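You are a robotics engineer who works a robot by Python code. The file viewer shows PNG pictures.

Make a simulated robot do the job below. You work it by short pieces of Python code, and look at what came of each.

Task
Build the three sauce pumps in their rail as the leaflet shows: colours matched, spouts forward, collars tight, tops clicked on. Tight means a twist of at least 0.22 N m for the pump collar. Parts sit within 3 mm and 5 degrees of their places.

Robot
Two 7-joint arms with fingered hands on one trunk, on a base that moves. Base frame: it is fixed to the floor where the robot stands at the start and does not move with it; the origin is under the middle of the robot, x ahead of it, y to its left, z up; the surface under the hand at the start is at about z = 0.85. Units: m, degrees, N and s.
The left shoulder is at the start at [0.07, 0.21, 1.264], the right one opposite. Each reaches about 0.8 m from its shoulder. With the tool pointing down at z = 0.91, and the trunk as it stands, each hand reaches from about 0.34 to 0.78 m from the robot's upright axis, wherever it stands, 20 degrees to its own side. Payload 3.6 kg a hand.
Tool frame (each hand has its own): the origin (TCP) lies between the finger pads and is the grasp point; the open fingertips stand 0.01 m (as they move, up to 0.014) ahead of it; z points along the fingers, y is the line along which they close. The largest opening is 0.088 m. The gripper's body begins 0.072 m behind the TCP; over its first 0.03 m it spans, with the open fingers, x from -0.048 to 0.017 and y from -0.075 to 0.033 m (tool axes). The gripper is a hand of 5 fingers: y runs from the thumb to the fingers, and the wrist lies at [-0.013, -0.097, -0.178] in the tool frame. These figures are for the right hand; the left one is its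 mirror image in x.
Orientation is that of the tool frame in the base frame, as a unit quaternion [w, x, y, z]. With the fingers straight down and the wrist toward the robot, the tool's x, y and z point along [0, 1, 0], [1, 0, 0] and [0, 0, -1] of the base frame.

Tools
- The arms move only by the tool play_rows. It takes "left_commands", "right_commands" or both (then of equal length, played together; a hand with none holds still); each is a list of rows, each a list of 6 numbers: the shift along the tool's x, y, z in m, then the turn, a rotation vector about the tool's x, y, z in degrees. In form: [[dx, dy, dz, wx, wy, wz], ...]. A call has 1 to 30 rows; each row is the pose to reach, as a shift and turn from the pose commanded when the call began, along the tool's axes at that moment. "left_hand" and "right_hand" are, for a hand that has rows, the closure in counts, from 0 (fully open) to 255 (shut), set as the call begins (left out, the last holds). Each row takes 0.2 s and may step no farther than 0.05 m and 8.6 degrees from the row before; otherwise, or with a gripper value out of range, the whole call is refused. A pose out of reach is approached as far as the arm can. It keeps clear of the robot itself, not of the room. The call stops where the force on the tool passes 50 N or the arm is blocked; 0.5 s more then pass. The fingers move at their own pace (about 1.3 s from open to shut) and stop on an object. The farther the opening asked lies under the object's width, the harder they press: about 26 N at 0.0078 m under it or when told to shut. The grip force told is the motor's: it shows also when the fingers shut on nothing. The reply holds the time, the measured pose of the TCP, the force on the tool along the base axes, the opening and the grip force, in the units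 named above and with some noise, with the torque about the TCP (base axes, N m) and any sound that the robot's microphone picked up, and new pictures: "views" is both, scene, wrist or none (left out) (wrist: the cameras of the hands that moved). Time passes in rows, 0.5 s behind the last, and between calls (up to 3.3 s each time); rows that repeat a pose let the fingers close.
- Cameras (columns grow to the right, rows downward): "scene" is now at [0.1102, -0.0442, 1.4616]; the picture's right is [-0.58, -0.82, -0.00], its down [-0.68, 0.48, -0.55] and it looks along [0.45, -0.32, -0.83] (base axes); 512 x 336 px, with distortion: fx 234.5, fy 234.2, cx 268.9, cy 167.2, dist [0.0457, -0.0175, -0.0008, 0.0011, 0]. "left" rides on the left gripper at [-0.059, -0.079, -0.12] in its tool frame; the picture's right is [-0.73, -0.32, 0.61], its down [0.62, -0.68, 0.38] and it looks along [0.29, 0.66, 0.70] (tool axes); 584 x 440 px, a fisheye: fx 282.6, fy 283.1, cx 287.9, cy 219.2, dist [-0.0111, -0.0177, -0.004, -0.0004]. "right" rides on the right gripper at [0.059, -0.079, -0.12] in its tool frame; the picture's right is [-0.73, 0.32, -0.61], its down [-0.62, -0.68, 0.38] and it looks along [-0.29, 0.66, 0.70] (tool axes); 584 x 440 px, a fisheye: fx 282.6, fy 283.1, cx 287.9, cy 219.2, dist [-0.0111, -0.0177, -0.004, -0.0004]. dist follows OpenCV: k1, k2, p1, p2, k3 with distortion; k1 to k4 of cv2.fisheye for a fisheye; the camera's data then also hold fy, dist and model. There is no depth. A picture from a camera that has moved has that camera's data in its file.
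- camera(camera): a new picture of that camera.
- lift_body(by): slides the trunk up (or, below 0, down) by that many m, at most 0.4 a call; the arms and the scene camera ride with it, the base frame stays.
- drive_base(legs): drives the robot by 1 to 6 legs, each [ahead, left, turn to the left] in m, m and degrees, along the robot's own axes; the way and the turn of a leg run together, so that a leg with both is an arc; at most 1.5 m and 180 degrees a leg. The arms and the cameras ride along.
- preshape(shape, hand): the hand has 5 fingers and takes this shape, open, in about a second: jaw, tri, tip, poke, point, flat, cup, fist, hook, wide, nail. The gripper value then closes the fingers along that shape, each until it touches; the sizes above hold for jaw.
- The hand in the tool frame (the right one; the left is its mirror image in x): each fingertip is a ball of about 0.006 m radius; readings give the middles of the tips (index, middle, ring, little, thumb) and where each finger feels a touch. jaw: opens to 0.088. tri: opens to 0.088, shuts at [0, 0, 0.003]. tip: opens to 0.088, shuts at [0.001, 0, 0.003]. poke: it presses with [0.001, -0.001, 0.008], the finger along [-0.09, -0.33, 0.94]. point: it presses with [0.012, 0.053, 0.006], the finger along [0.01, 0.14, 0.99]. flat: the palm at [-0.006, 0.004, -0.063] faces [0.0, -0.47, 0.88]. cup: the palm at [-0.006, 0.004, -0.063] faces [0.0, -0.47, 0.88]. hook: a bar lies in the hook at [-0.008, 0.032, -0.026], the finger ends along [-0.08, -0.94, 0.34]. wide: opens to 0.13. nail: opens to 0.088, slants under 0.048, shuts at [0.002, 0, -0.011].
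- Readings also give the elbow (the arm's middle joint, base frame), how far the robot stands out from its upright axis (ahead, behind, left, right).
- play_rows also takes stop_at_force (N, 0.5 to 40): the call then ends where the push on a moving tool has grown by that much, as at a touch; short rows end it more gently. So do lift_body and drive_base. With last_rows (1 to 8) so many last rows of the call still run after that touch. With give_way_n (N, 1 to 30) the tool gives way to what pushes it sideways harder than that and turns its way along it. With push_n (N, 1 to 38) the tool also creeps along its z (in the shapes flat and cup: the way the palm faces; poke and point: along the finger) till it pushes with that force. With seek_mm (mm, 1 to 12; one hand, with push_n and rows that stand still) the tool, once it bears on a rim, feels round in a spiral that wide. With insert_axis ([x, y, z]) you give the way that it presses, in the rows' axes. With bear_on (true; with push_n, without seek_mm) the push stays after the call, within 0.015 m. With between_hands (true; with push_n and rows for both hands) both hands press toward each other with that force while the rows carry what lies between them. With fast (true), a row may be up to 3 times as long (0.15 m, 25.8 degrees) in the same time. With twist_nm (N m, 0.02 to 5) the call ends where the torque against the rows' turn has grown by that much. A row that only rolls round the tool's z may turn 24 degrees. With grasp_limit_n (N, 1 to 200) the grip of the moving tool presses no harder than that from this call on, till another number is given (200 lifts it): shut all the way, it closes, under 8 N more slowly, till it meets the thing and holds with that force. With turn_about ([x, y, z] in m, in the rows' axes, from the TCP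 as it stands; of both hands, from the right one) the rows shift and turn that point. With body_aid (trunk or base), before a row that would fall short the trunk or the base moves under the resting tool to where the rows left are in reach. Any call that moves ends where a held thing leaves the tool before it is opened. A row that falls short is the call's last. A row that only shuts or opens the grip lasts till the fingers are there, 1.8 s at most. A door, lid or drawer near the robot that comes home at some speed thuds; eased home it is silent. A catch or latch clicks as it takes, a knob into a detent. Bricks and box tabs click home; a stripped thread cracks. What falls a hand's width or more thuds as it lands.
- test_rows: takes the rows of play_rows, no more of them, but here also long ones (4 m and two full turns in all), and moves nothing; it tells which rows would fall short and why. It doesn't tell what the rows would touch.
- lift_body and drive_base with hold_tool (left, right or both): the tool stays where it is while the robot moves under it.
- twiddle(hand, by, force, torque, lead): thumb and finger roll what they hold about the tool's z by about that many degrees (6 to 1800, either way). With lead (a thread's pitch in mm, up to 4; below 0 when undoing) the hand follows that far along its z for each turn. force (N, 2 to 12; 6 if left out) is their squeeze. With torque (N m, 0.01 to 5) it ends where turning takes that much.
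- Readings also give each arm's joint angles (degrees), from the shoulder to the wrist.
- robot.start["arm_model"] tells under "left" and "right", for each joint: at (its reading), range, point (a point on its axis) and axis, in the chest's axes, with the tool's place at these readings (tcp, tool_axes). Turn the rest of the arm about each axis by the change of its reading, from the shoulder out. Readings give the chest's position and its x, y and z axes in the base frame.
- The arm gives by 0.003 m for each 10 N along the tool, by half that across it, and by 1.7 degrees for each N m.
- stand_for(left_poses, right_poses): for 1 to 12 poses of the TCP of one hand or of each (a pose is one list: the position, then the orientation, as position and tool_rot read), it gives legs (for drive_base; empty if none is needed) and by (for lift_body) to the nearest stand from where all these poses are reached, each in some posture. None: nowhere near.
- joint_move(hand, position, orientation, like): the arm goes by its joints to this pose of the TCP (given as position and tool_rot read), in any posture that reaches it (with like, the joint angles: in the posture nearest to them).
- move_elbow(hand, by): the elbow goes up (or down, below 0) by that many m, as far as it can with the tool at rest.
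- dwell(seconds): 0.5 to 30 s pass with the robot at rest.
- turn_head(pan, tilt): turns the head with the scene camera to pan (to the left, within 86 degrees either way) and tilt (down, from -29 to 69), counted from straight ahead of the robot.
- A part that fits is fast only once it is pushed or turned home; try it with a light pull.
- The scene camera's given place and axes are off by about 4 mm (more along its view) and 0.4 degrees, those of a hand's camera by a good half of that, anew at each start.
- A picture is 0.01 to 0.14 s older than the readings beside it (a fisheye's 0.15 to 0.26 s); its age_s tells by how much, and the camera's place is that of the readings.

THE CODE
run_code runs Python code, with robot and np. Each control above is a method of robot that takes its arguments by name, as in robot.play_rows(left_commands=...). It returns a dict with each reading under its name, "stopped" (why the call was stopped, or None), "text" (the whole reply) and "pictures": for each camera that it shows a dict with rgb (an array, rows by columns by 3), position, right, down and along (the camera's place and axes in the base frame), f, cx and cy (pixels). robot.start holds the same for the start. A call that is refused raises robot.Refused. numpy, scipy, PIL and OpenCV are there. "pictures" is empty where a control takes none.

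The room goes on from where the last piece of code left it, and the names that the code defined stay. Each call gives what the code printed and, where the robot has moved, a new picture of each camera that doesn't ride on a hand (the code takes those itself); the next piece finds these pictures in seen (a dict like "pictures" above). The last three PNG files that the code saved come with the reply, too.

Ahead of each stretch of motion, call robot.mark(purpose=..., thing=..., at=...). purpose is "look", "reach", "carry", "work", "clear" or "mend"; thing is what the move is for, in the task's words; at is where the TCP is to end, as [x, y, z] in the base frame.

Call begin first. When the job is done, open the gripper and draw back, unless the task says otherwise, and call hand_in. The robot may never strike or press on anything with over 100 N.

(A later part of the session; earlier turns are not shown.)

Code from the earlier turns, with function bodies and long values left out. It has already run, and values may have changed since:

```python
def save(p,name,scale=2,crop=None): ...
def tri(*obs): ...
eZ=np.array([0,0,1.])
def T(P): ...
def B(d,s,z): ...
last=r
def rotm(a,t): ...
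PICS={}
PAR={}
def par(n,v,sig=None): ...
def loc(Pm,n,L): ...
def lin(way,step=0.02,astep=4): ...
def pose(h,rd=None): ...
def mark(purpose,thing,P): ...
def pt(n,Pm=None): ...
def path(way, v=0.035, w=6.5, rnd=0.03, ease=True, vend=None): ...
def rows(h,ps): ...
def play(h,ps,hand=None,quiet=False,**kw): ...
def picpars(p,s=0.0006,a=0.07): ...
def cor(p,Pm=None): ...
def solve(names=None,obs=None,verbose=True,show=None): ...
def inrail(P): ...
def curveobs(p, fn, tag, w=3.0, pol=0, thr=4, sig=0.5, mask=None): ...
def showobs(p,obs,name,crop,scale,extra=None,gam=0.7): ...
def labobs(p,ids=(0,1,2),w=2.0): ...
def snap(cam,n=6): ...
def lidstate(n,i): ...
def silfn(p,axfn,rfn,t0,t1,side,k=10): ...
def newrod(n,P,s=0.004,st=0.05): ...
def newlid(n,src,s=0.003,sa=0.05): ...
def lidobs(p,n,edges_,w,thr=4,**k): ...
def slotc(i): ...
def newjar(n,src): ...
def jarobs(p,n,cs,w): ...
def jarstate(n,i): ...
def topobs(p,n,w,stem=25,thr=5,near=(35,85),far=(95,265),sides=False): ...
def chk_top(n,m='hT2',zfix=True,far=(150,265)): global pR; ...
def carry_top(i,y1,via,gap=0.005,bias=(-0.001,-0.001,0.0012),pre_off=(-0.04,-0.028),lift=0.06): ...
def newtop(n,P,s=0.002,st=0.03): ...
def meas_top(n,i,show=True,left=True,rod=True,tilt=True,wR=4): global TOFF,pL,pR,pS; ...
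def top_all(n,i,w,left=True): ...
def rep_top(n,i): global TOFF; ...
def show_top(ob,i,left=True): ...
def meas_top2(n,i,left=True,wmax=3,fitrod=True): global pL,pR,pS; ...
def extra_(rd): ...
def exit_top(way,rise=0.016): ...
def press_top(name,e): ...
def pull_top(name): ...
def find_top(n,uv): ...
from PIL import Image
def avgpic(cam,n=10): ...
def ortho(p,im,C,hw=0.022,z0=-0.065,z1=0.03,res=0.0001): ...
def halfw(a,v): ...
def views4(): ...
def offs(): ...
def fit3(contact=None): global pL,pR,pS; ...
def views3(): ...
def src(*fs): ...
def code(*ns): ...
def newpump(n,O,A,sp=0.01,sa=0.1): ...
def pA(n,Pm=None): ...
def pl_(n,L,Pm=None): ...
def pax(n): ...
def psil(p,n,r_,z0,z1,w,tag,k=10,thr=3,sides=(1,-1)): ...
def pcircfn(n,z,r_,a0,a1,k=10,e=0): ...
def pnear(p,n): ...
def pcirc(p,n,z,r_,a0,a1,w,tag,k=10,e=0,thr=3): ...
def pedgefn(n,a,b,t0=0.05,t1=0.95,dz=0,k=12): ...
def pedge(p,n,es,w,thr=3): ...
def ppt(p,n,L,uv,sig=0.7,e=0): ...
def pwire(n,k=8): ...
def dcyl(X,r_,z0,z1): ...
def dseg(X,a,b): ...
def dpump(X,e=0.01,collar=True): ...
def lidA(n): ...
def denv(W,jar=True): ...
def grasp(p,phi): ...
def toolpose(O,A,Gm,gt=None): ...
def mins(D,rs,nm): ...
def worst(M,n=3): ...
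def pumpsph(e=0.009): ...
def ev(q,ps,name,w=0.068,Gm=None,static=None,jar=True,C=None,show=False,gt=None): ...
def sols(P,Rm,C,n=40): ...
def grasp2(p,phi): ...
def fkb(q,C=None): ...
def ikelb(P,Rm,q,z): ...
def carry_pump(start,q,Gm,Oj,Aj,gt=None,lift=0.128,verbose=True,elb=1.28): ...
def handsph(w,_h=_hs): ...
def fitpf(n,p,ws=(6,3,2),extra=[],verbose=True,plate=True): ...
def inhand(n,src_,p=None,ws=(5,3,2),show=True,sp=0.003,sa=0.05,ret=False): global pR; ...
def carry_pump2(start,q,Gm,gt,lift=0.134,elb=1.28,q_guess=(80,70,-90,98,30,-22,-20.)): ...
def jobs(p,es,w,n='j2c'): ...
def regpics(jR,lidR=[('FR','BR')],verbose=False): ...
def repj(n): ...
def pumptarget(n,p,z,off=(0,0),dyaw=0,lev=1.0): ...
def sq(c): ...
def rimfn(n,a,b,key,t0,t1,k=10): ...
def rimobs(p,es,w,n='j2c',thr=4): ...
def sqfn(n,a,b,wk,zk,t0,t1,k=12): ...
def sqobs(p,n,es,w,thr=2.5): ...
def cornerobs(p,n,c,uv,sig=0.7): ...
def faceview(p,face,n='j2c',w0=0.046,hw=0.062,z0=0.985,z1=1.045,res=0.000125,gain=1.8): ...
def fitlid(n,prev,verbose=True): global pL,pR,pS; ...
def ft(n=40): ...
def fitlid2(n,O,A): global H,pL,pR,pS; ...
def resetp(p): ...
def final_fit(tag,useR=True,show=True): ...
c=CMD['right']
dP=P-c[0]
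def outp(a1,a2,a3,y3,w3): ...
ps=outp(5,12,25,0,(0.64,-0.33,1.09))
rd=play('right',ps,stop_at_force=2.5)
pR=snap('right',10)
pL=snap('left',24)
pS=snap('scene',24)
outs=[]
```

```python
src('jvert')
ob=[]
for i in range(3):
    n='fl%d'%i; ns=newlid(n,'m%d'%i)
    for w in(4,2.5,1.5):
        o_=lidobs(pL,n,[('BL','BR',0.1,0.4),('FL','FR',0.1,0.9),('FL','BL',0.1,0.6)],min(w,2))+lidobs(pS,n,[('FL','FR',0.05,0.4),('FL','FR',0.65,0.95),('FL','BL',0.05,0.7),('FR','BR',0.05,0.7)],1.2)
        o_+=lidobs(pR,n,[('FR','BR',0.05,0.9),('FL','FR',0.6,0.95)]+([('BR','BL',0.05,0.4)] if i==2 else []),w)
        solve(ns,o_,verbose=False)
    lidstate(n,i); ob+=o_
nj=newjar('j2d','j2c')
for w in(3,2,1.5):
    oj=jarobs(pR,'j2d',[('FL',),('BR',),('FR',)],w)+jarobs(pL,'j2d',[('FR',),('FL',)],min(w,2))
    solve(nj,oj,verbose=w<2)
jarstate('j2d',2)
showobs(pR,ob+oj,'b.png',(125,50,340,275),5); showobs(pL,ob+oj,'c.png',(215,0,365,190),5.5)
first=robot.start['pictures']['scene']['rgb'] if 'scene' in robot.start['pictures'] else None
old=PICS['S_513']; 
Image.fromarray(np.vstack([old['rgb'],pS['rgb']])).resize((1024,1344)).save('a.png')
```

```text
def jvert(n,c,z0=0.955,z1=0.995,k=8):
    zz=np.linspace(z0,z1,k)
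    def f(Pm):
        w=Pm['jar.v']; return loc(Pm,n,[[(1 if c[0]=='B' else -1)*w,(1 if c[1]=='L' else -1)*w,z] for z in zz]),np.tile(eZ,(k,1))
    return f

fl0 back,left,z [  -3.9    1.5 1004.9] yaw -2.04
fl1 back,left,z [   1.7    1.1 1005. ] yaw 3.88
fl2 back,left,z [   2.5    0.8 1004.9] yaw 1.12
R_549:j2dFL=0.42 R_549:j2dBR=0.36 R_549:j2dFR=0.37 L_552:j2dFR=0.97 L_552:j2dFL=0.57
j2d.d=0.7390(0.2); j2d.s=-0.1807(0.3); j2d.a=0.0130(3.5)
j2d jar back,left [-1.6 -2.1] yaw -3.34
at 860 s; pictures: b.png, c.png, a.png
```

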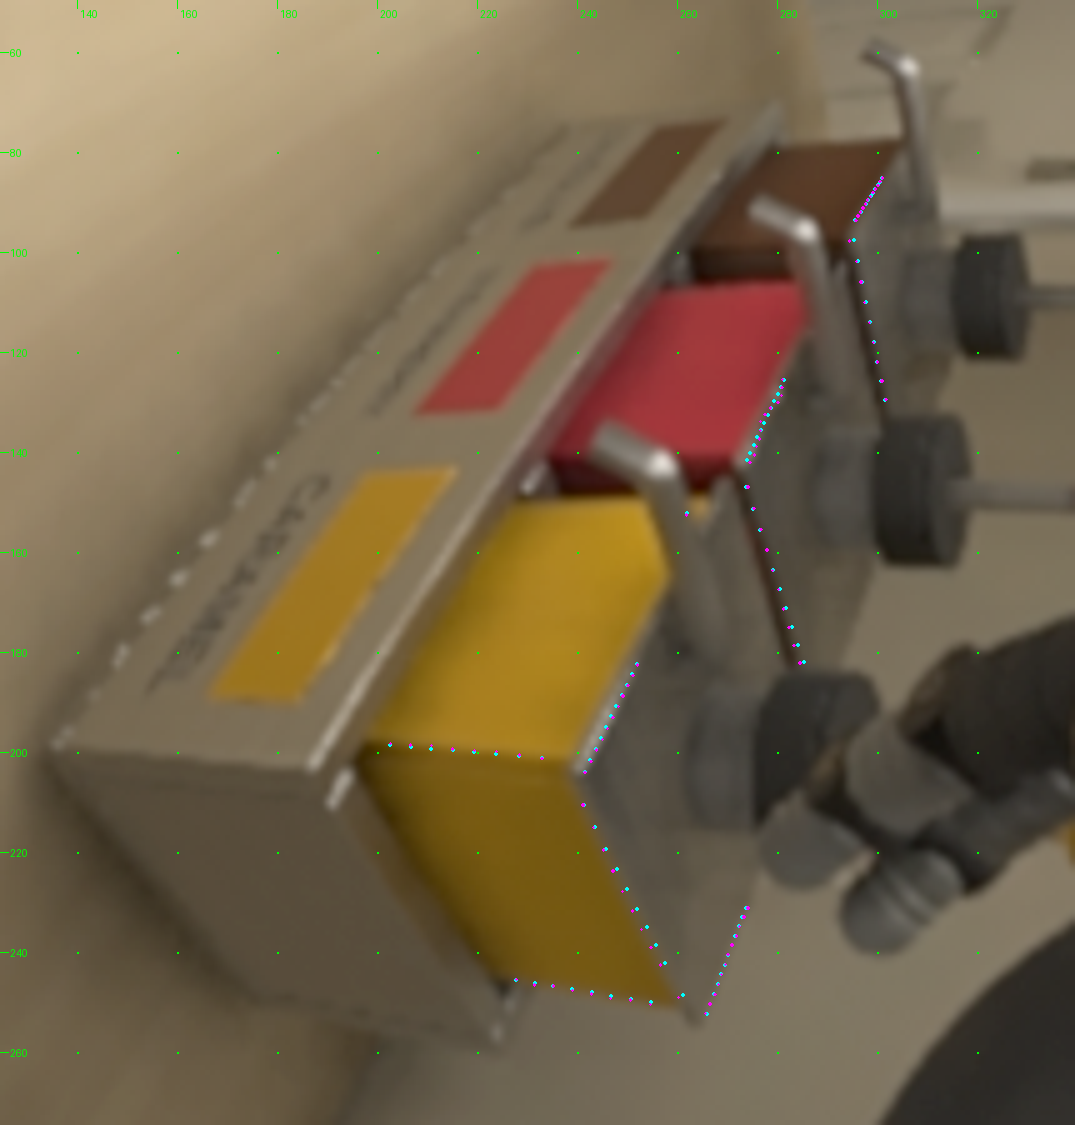

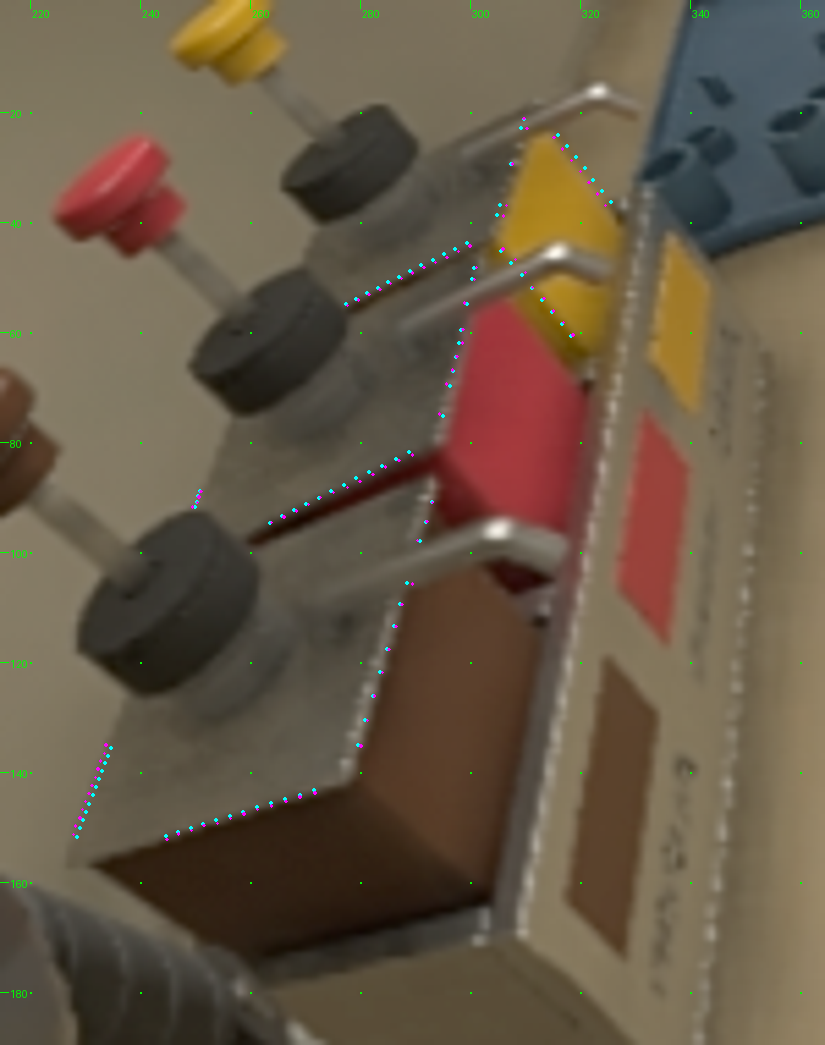

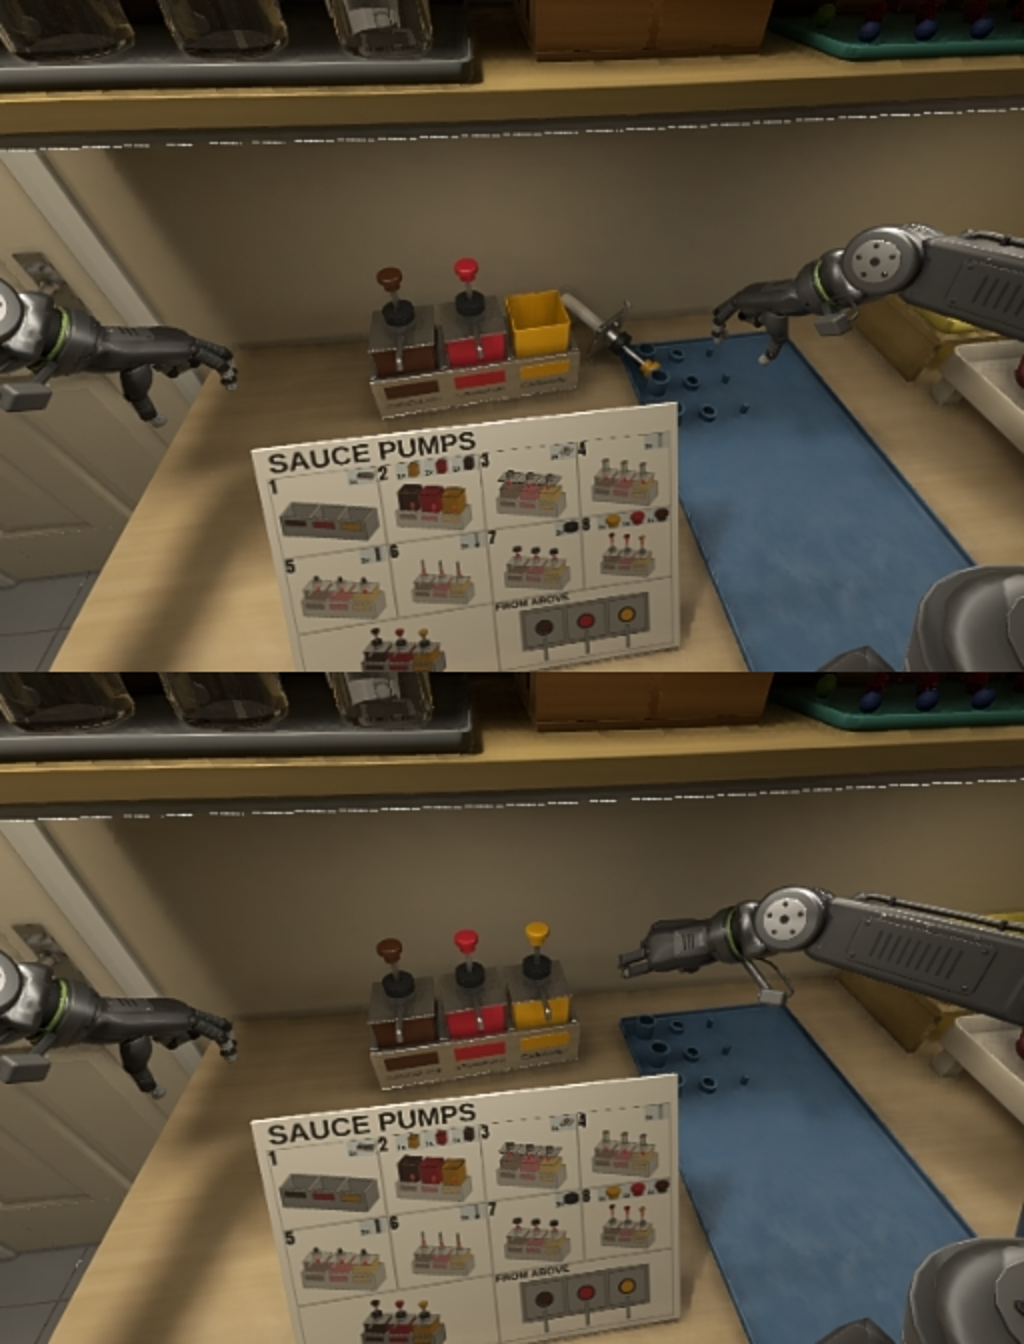

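```python
def colfit(n,i,pics):
    C_=slotc(i); t=T(C_); par(n+'.d',t[0],0.005); par(n+'.s',t[1],0.005); par(n+'.r',0.0229,0.0004); out=[]
    for w in(3,2,1.5):
        ob=[]
        for p_,sides in pics:
            ob+=[curveobs(p_,silfn(p_,lambda Pm:(B(Pm[n+'.d'],Pm[n+'.s'],1.0),eZ),lambda Pm:Pm[n+'.r'],0.027,0.040,sd,8),n+'%d'%sd,w=w if p_ is not pS else 1.3,pol=0,thr=4,sig=0.3) for sd in sides]
        ob=[o for o in ob if len(o[2])]; sd_=solve([n+'.d',n+'.s',n+'.r'],ob,verbose=False)
    print(n,((inrail(B(PAR[n+'.d'],PAR[n+'.s'],0))[0]-[0,(1-i)*PAR['rail.p'],0])[:2]*1e3).round(1),'r',round(PAR[n+'.r'],4),'sd',np.round([sd_[n+'.d']*1e3,sd_[n+'.s']*1e3],1),len(ob)); return ob
for i in range(3):
    colfit('kA%d'%i,i,[(pL,(1,-1)),(pS,(1,-1))])
    if i<2: colfit('kB%d'%i,i,[(pL,(1,-1)),(pS,(1,-1)),(pR,(1,-1))])
for nm_ in('R_526','R_531','R_540','R_543','R_546'):
    if nm_ not in PICS: continue
    p_=PICS[nm_]; resetp(p_)
    for w in(5,3,2): solve(picpars(p_),[o for o in labobs(p_,(1,2),w=w) if len(o[2])],verbose=False)
    n='jz'; nj=newjar(n,'j2c'); par('jz.v',0.0436,1e-5)
    def vf(L_): 
        zz=np.linspace(0.96,0.985,8); return lambda Pm:(loc(Pm,n,[[L_[0],L_[1],z] for z in zz]),np.tile(eZ,(8,1)))
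    for w in(6,3,2):
        oj=[curveobs(p_,vf(L_),t_,w=w,pol=0,thr=3) for L_,t_ in(((-0.0445,0.0445),'FL'),((-0.0445,-0.0425),'FR'),((0.0435,-0.0445),'BR'))]; oj=[o for o in oj if len(o[2])]
        solve(nj,oj,verbose=False)
    print(nm_,[o[5] for o in oj],end=' '); jarstate(n,2)
    if nm_=='R_526': showobs(p_,oj,'a.png',(20,60,290,350),3.6)
    if nm_=='R_546': showobs(p_,oj,'b.png',(20,60,290,350),3.6)
```

```text
kA0 [-1.4 -0.4] r 0.0229 sd [0.3 0.2] 4
kB0 [-1.7 -0.1] r 0.0227 sd [0.1 0.1] 6
kA1 [ 1.  -0.3] r 0.0227 sd [0.2 0.2] 4
kB1 [ 1.  -0.2] r 0.0226 sd [0.1 0.1] 6
kA2 [0.8 1.6] r 0.0229 sd [0.3 0.3] 4
R_526 ['FL', 'FR', 'BR'] jz jar back,left [-0.4  0.3] yaw -1.04
R_531 ['FL', 'FR', 'BR'] jz jar back,left [-0.4  0.2] yaw -1.06
R_540 ['FL', 'FR', 'BR'] jz jar back,left [-1.3  0.3] yaw -1.99
R_543 ['FL', 'FR', 'BR'] jz jar back,left [-2.9  0.4] yaw -2.12
R_546 ['FL', 'FR', 'BR'] jz jar back,left [-2.1  0.2] yaw -2.1
at 860 s; pictures: a.png, b.png
```

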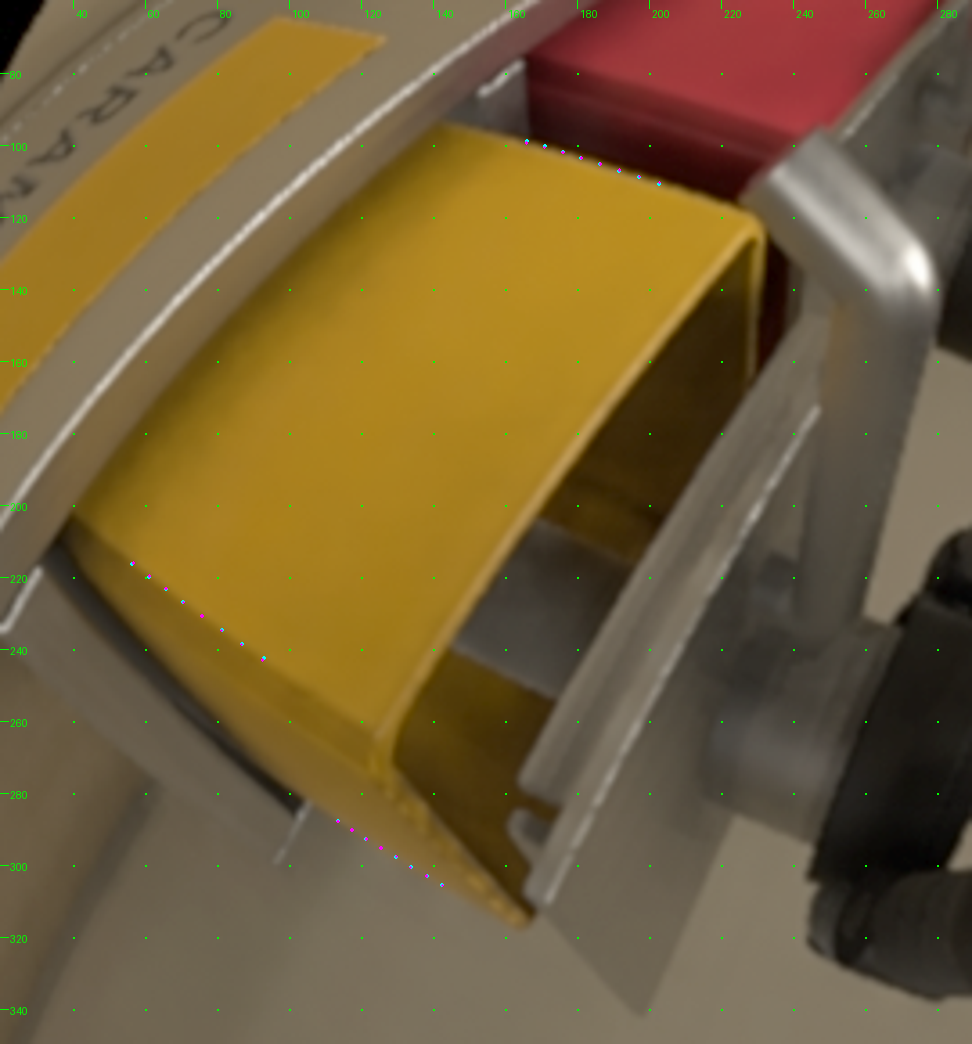

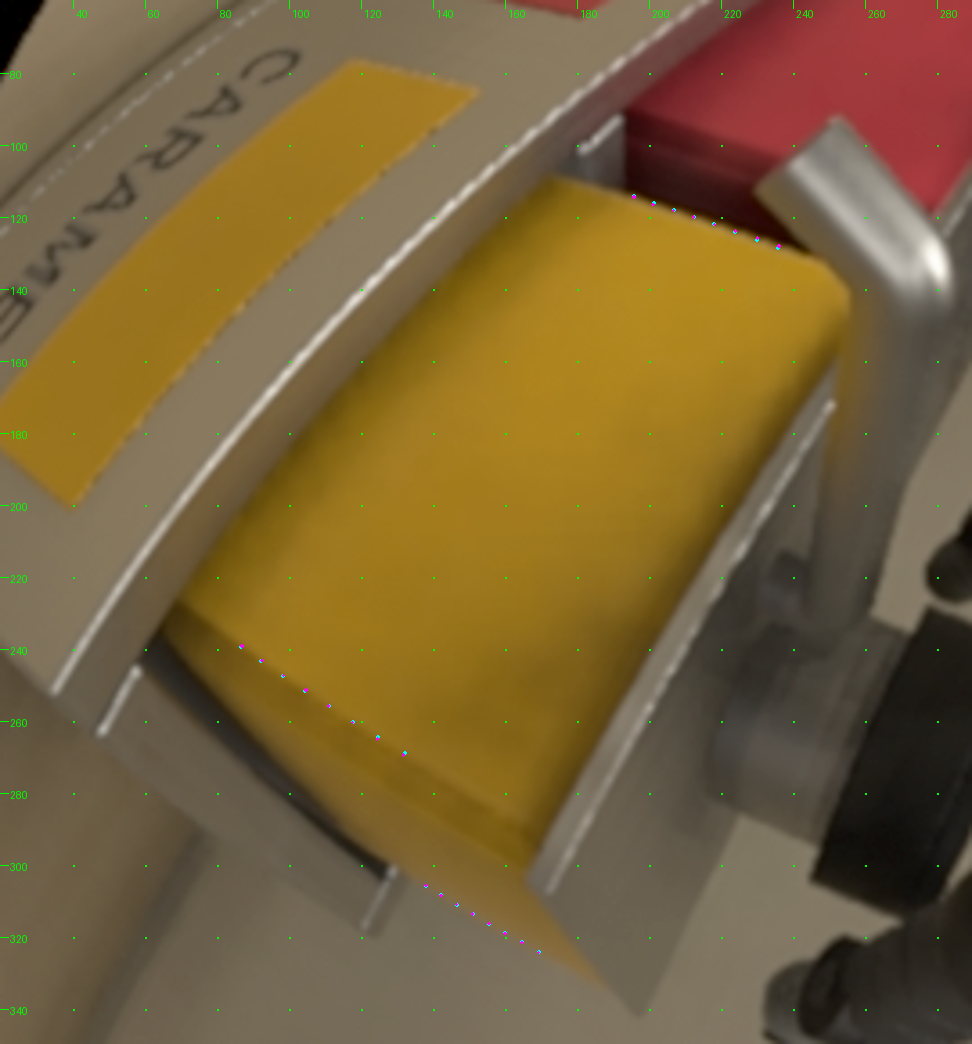

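```python
cS,cR,cL=cor(pS),cor(pR),cor(pL)
def hl(p,uv,r=3):
    u,v=int(round(uv[0])),int(round(uv[1])); g=p['rgb'][v-r:v+r+1,u-r:u+r+1].astype(float).min(2); w=np.clip(g-0.75*g.max()-0.25*np.median(g),0,None); Y,X=np.mgrid[-r:r+1,-r:r+1]; return u+(w*X).sum()/w.sum(),v+(w*Y).sum()/w.sum()
for i,(s_,r_,l_,k) in enumerate((((199.3,180),(306,62.7),(304.8,96),'kB0'),((239.6,174),(285.7,95.3),(315.6,45.7),'kB1'),((273.7,169.5),(256.7,142),(323,16.3),'kA2'))):
    X,e=tri((cS,*hl(pS,s_,2)),(cR,*hl(pR,r_)),(cL,*hl(pL,l_))); d=inrail(X)[0]-inrail(B(PAR[k+'.d'],PAR[k+'.s'],0))[0]
    print(i,(d*1e3).round(1),'spout yaw',np.degrees(np.arctan2(-d[1],-d[0])).round(1),e)
print(last['right_width'],last['left_width'],T(pose('right')[0]).round(3),T(pose('left')[0]).round(3))
```

```text
0 [ -88.5    2.9 1017.2] spout yaw -1.9 [1.2, 1.0, 0.6]
1 [ -88.4   -2.2 1017. ] spout yaw 1.4 [0.3, 0.3, 0.3]
2 [ -89.     2.9 1016.5] spout yaw -1.9 [0.4, 0.3, 0.1]
0.068 0.0606 [ 0.64  -0.332  1.091] [0.545 0.247 1.073]
at 860 s; pictures: none, as the robot has not moved
```

Request:
hand_in()

```text
Handed in.
```

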